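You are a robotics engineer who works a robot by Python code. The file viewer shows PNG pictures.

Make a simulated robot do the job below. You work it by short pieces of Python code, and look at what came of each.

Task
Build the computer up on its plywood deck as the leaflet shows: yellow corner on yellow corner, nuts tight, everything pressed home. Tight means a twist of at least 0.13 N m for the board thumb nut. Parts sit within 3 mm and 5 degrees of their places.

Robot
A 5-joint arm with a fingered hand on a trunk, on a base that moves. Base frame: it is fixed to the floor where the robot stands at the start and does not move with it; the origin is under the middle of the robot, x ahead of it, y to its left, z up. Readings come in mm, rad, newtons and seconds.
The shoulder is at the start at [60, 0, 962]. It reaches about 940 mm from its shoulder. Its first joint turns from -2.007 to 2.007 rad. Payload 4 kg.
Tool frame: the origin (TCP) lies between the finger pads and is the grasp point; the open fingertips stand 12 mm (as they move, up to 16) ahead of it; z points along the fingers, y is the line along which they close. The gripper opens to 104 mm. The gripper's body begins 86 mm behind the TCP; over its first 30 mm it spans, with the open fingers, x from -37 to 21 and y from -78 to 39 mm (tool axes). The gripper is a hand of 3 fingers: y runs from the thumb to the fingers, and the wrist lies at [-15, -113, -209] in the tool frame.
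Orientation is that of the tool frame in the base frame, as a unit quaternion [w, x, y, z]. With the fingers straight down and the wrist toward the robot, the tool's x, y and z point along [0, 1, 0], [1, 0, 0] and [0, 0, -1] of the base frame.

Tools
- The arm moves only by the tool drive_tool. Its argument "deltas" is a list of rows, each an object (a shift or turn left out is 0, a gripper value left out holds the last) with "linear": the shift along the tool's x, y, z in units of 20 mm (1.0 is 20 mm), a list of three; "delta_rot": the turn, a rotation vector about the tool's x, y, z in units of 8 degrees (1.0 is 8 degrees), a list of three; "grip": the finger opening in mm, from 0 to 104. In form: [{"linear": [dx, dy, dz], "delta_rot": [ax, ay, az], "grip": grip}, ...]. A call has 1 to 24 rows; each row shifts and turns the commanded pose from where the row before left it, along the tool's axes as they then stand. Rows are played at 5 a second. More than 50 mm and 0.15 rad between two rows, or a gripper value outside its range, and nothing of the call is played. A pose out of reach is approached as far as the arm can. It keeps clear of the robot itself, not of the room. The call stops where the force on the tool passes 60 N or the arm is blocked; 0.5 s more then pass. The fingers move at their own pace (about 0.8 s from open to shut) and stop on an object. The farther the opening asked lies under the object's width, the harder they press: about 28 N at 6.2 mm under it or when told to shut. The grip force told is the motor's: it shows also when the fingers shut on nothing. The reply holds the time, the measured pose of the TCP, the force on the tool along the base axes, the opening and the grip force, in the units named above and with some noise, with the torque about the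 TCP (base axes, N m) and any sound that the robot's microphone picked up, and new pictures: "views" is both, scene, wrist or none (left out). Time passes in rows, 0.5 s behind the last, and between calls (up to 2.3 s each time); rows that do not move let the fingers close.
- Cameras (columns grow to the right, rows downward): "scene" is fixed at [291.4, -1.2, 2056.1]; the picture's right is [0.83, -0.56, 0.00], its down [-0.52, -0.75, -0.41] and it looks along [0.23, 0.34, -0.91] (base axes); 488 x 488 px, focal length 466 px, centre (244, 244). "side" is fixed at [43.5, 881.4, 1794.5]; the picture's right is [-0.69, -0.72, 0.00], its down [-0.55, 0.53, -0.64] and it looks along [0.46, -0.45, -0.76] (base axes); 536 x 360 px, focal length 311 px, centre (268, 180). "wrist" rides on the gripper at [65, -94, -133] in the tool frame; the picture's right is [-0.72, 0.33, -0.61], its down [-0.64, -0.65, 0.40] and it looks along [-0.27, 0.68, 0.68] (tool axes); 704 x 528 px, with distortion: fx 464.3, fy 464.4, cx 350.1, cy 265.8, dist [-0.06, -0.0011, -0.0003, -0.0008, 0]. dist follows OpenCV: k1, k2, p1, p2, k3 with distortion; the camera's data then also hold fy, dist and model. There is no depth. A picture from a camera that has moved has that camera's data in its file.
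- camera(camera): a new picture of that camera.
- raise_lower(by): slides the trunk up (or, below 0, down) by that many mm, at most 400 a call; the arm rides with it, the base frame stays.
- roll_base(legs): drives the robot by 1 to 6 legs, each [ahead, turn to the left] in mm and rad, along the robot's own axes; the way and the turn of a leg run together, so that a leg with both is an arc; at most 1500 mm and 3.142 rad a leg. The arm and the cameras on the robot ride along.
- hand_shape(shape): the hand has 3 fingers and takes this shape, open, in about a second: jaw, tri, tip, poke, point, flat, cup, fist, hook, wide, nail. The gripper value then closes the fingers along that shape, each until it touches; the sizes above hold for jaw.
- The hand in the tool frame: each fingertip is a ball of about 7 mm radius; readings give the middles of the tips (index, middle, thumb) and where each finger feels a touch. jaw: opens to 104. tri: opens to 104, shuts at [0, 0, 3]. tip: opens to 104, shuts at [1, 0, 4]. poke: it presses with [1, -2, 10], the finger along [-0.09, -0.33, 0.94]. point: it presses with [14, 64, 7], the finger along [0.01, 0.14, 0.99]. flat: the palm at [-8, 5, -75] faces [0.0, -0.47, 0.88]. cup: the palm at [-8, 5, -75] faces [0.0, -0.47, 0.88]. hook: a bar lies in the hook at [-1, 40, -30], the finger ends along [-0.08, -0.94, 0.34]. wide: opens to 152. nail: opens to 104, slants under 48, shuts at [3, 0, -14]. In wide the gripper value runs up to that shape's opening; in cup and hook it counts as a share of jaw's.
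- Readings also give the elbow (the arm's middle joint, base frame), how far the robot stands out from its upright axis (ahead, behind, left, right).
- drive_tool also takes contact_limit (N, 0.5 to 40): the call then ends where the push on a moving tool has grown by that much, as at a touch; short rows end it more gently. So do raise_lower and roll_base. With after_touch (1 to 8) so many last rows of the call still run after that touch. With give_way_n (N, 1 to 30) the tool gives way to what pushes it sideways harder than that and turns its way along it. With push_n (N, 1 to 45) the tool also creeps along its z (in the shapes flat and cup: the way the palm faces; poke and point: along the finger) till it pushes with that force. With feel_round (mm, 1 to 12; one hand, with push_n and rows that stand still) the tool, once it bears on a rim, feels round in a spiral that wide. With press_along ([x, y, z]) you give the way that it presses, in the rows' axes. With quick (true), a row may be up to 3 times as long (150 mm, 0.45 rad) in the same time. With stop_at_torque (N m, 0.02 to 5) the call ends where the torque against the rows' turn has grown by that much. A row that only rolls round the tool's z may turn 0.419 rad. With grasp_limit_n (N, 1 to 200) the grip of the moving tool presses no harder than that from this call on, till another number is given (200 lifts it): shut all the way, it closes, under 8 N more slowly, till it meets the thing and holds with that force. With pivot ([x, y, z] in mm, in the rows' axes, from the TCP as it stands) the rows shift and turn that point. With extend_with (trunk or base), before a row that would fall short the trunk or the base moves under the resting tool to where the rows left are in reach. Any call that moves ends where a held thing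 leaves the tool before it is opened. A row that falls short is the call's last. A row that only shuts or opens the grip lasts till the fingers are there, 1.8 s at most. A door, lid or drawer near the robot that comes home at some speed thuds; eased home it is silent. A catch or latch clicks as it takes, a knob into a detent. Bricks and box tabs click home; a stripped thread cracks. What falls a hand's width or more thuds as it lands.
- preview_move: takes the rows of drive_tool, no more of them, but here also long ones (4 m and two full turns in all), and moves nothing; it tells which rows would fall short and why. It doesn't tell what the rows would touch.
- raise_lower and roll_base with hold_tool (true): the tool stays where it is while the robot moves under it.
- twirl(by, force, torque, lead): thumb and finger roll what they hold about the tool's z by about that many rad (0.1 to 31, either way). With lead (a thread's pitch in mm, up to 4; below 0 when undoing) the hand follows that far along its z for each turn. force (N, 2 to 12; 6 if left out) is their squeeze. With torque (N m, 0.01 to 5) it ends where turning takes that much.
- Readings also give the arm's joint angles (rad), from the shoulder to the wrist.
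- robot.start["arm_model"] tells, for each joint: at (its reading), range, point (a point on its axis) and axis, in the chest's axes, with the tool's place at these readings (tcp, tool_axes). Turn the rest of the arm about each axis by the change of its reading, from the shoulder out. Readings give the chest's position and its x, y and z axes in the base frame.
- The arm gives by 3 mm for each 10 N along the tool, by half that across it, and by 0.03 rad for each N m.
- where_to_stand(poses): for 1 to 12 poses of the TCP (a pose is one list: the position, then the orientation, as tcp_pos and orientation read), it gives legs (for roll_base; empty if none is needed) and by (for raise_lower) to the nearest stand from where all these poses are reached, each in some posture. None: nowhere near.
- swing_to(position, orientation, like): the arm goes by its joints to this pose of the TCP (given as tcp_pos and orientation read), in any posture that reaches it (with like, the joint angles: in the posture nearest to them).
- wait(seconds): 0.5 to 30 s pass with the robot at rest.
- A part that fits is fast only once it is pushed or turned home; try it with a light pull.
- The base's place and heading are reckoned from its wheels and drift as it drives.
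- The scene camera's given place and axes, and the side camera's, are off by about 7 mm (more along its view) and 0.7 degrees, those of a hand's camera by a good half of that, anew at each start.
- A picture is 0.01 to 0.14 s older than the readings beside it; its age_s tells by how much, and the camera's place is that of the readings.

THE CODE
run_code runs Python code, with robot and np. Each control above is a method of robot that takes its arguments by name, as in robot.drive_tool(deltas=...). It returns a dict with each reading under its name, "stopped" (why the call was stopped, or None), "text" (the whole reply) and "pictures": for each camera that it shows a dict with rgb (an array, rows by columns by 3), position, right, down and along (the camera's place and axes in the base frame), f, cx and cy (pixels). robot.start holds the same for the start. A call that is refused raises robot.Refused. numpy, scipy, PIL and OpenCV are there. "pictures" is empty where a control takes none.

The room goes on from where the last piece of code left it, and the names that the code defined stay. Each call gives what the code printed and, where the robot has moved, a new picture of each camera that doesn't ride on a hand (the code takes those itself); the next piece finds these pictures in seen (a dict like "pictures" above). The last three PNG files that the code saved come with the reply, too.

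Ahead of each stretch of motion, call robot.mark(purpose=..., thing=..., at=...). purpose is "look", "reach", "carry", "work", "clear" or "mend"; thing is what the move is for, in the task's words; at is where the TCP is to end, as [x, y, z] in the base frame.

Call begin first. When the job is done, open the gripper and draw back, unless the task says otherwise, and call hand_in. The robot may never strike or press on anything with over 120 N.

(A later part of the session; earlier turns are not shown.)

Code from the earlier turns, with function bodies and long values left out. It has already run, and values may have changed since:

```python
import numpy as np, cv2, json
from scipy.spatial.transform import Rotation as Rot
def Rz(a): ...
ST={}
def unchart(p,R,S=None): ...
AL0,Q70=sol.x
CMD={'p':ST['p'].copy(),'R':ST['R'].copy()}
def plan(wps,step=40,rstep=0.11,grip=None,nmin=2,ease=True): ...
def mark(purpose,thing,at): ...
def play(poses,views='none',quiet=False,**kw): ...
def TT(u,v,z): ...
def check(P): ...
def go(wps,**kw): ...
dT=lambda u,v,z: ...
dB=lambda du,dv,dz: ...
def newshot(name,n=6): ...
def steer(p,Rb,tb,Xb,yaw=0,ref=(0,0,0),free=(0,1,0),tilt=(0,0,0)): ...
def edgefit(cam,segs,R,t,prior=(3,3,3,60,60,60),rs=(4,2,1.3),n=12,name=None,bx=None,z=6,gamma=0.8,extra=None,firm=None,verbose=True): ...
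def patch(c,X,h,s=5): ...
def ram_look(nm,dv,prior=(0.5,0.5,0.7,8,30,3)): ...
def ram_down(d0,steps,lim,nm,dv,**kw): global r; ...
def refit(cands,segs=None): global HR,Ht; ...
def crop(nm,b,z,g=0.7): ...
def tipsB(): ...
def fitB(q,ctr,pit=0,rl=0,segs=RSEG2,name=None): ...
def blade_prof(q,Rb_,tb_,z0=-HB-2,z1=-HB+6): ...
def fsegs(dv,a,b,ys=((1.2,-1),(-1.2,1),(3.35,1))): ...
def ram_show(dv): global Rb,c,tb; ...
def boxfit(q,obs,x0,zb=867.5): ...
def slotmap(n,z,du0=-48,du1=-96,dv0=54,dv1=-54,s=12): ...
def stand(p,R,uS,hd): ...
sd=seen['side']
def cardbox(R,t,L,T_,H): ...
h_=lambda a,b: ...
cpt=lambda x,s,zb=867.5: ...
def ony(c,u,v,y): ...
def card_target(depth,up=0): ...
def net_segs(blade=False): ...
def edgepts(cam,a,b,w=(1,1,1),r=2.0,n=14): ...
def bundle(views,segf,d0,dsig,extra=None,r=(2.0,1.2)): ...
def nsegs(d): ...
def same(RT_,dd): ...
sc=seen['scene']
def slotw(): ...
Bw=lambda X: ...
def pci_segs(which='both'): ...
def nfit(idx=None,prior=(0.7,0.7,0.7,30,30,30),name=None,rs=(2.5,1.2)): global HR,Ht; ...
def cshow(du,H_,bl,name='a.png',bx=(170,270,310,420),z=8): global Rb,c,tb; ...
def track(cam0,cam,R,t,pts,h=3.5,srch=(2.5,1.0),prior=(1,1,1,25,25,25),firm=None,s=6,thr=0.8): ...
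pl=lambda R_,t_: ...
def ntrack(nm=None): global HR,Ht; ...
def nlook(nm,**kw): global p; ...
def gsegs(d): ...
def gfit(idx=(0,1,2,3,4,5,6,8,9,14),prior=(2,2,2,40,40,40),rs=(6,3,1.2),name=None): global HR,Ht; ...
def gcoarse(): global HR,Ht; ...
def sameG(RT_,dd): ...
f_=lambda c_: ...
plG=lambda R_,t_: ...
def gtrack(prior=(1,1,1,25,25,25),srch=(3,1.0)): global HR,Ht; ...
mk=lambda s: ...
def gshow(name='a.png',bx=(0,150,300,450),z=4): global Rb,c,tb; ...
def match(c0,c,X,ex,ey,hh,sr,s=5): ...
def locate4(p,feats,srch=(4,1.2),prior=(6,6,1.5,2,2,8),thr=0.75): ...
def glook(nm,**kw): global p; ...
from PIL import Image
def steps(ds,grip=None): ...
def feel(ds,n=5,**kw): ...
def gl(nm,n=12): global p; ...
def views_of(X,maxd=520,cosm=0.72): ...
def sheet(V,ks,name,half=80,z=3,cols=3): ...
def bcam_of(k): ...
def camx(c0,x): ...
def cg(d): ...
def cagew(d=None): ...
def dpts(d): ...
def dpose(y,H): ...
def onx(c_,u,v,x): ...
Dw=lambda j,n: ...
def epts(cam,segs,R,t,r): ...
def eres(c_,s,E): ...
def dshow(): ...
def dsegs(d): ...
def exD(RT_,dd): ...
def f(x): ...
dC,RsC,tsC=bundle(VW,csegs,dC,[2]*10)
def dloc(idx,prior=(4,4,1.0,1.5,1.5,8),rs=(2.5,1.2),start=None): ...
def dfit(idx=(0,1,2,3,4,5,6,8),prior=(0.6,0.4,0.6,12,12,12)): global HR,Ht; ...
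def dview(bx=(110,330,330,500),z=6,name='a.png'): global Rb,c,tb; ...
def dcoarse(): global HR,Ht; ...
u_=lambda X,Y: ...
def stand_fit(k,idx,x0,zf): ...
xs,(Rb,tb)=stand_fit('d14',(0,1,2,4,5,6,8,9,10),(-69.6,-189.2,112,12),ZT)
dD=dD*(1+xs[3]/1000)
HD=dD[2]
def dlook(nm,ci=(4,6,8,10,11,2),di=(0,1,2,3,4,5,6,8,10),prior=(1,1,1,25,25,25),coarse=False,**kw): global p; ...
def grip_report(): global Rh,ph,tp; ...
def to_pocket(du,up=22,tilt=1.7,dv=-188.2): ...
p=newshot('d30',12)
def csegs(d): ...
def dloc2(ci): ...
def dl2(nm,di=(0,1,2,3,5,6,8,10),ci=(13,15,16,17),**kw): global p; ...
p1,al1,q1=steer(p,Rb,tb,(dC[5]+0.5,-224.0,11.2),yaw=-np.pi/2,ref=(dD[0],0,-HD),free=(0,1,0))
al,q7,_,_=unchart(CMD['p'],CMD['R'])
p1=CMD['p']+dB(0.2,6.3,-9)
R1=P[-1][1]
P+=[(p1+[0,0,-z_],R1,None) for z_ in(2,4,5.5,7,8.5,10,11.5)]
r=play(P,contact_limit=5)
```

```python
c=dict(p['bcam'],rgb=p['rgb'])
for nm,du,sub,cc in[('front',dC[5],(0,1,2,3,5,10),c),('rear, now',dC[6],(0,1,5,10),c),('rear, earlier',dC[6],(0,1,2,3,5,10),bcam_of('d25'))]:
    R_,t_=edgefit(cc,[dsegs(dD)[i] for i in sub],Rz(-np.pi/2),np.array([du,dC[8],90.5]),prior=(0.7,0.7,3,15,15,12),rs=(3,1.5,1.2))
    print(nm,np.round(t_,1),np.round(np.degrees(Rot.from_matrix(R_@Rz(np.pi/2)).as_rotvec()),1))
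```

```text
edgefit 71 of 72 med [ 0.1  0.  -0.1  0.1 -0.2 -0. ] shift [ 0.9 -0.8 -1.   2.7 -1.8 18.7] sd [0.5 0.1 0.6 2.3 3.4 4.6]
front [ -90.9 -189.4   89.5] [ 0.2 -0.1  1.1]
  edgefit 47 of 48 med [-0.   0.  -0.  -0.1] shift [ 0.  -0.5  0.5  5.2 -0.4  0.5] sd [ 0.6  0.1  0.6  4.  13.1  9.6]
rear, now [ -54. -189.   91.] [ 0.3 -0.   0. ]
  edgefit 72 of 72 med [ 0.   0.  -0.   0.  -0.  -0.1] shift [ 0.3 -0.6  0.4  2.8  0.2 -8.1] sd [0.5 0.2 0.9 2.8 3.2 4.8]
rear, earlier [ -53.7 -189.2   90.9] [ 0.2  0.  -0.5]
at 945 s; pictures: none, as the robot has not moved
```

```python
al,q7,_,_=unchart(CMD['p'],CMD['R']);p1=CMD['p']+[0,0,0.5]
pE=TT(585,-20,1100)
mark('clear','drive',pE)
print(check(plan([(p1+[0,0,22],al,q7),(p1+dT(3,0,48),al,q7),(TT(575,130,1078),AL0,0.0),(pE,AL0,0.0)])))
play([(p1,CMD['R'],14)],quiet=True)
P=plan([(p1+[0,0,22],al,q7),(p1+dT(3,0,48),al,q7),(TT(575,130,1078),AL0,0.0),(pE,AL0,0.0)],step=36)
assert not check(P)
P=[(a_,b_,None if a_[2]<p1[2]+44 else 80) for a_,b_,_ in P]
r=play(P)
p=newshot('end',12)
Image.fromarray(cv2.resize(p['rgb'],None,fx=2,fy=2,interpolation=cv2.INTER_LANCZOS4)).save('a.png')
sc=np.mean([robot.camera(camera='scene')['pictures']['scene']['rgb'].astype(np.float32) for _ in range(10)],0).astype(np.uint8)
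sd=np.mean([robot.camera(camera='side')['pictures']['side']['rgb'].astype(np.float32) for _ in range(10)],0).astype(np.uint8)
Image.fromarray(cv2.resize(sc[160:330,145:320],None,fx=6,fy=6,interpolation=cv2.INTER_LANCZOS4)).save('b.png')
Image.fromarray(cv2.resize(sd[135:260,185:320],None,fx=8,fy=8,interpolation=cv2.INTER_LANCZOS4)).save('c.png')
```

```text
[(4, [1.97, -0.18, 1.87, 0.8, -0.0, -0.0]), (5, [2.05, -0.15, 1.83, 0.82, -0.0, -0.0]), (6, [2.13, -0.12, 1.78, 0.83, -0.0, -0.0]), (7, [2.18, -0.09, 1.75, 0.84, -0.0, -0.0]), (8, [2.21, -0.08, 1.74, 0.84, 0.0, -0.0])]
Traceback (most recent call last):
  File "code394", line 7, in <module>
    assert not check(P)
           ^^^^^^^^^^^^
AssertionError
at 946 s; pictures: scene, side
```

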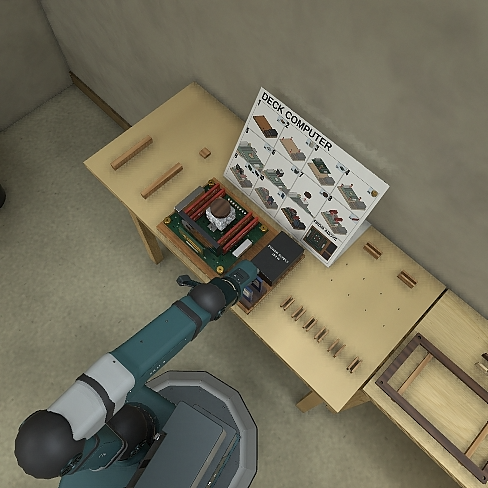

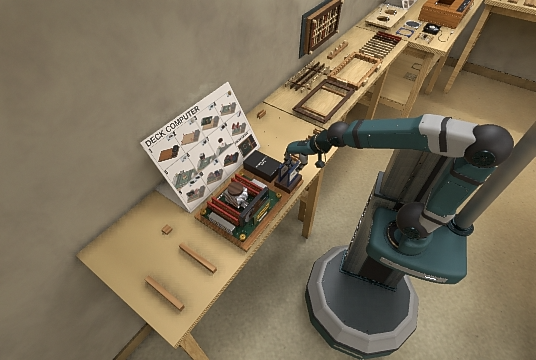

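```python
al,q7,_,_=unchart(CMD['p'],CMD['R']);p1=CMD['p'].copy()
pE=TT(575,125,1160)
P=plan([(p1+[0,0,22],al,q7),(p1+dT(3,0,50),al,q7),(pE,AL0-0.15,0.0)],step=36)
print(check(P));assert not check(P)
mark('clear','drive',pE)
P=[(a_,b_,None if a_[2]<p1[2]+44 else 80) for a_,b_,_ in P]
r=play(P)
p=newshot('end',12)
Image.fromarray(cv2.resize(p['rgb'],None,fx=2,fy=2,interpolation=cv2.INTER_LANCZOS4)).save('a.png')
sc=np.mean([robot.camera(camera='scene')['pictures']['scene']['rgb'].astype(np.float32) for _ in range(10)],0).astype(np.uint8)
sd=np.mean([robot.camera(camera='side')['pictures']['side']['rgb'].astype(np.float32) for _ in range(10)],0).astype(np.uint8)
Image.fromarray(cv2.resize(sc[160:330,145:320],None,fx=6,fy=6,interpolation=cv2.INTER_LANCZOS4)).save('b.png')
Image.fromarray(cv2.resize(sd[135:260,185:320],None,fx=8,fy=8,interpolation=cv2.INTER_LANCZOS4)).save('c.png')
```

```text
[]
time_s=948.5 | stopped=None | force=[-0.3, -0.7, 0.3] | moment=[0.02, 0.01, -0.03] | finger_gap=82.2 | grip_force=0.0 | tcpT [ 559.8   80.7 1161.6]
   off cmd [-1.4  0.2  1.6] [-0.0, -0.007, 0.003]
at 949 s; pictures: scene, side, a.png, b.png, c.png
```

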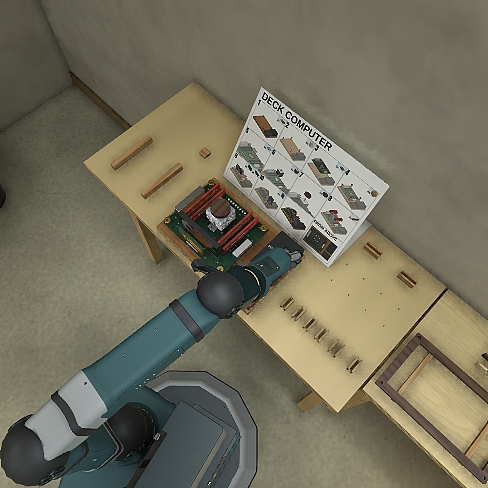

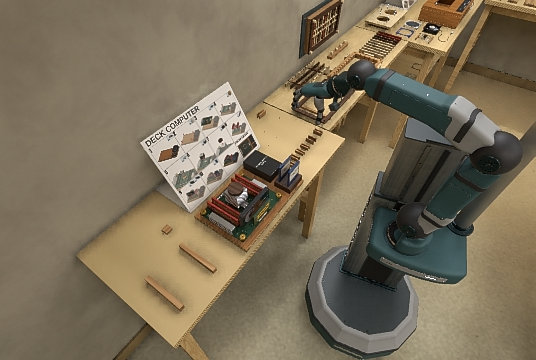

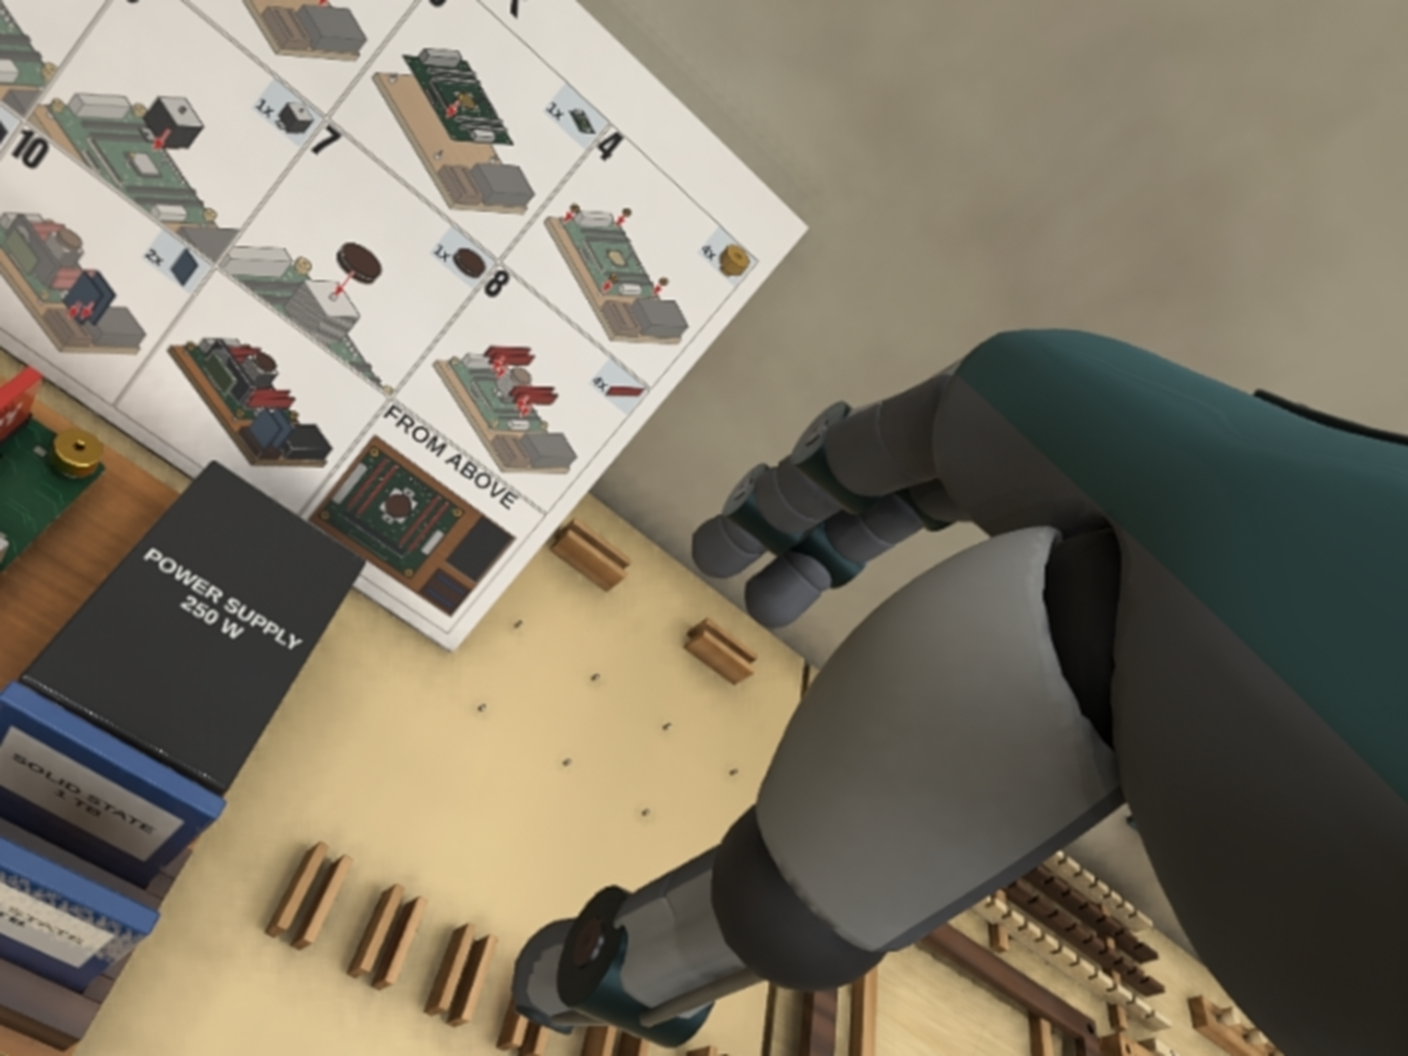

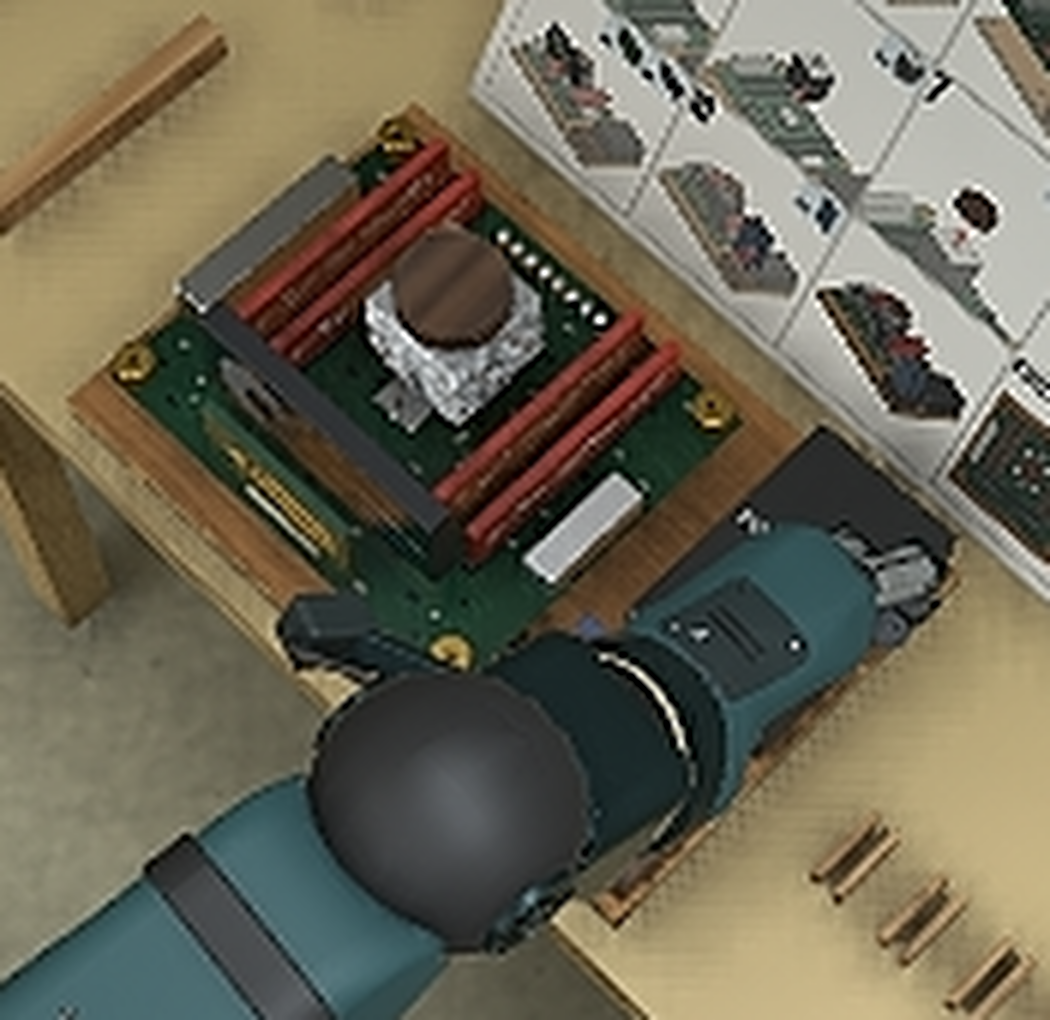

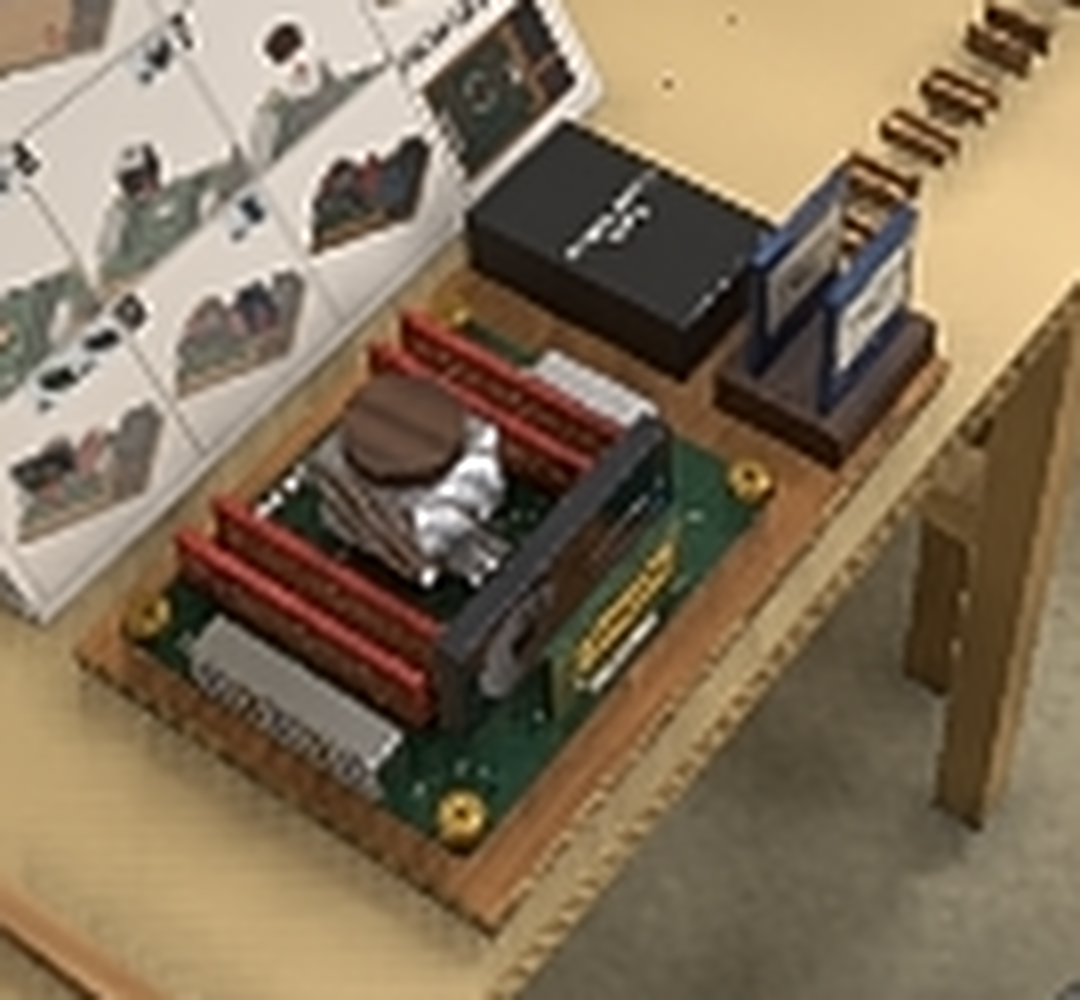

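Request:
hand_in()

```text
Handed in.
```

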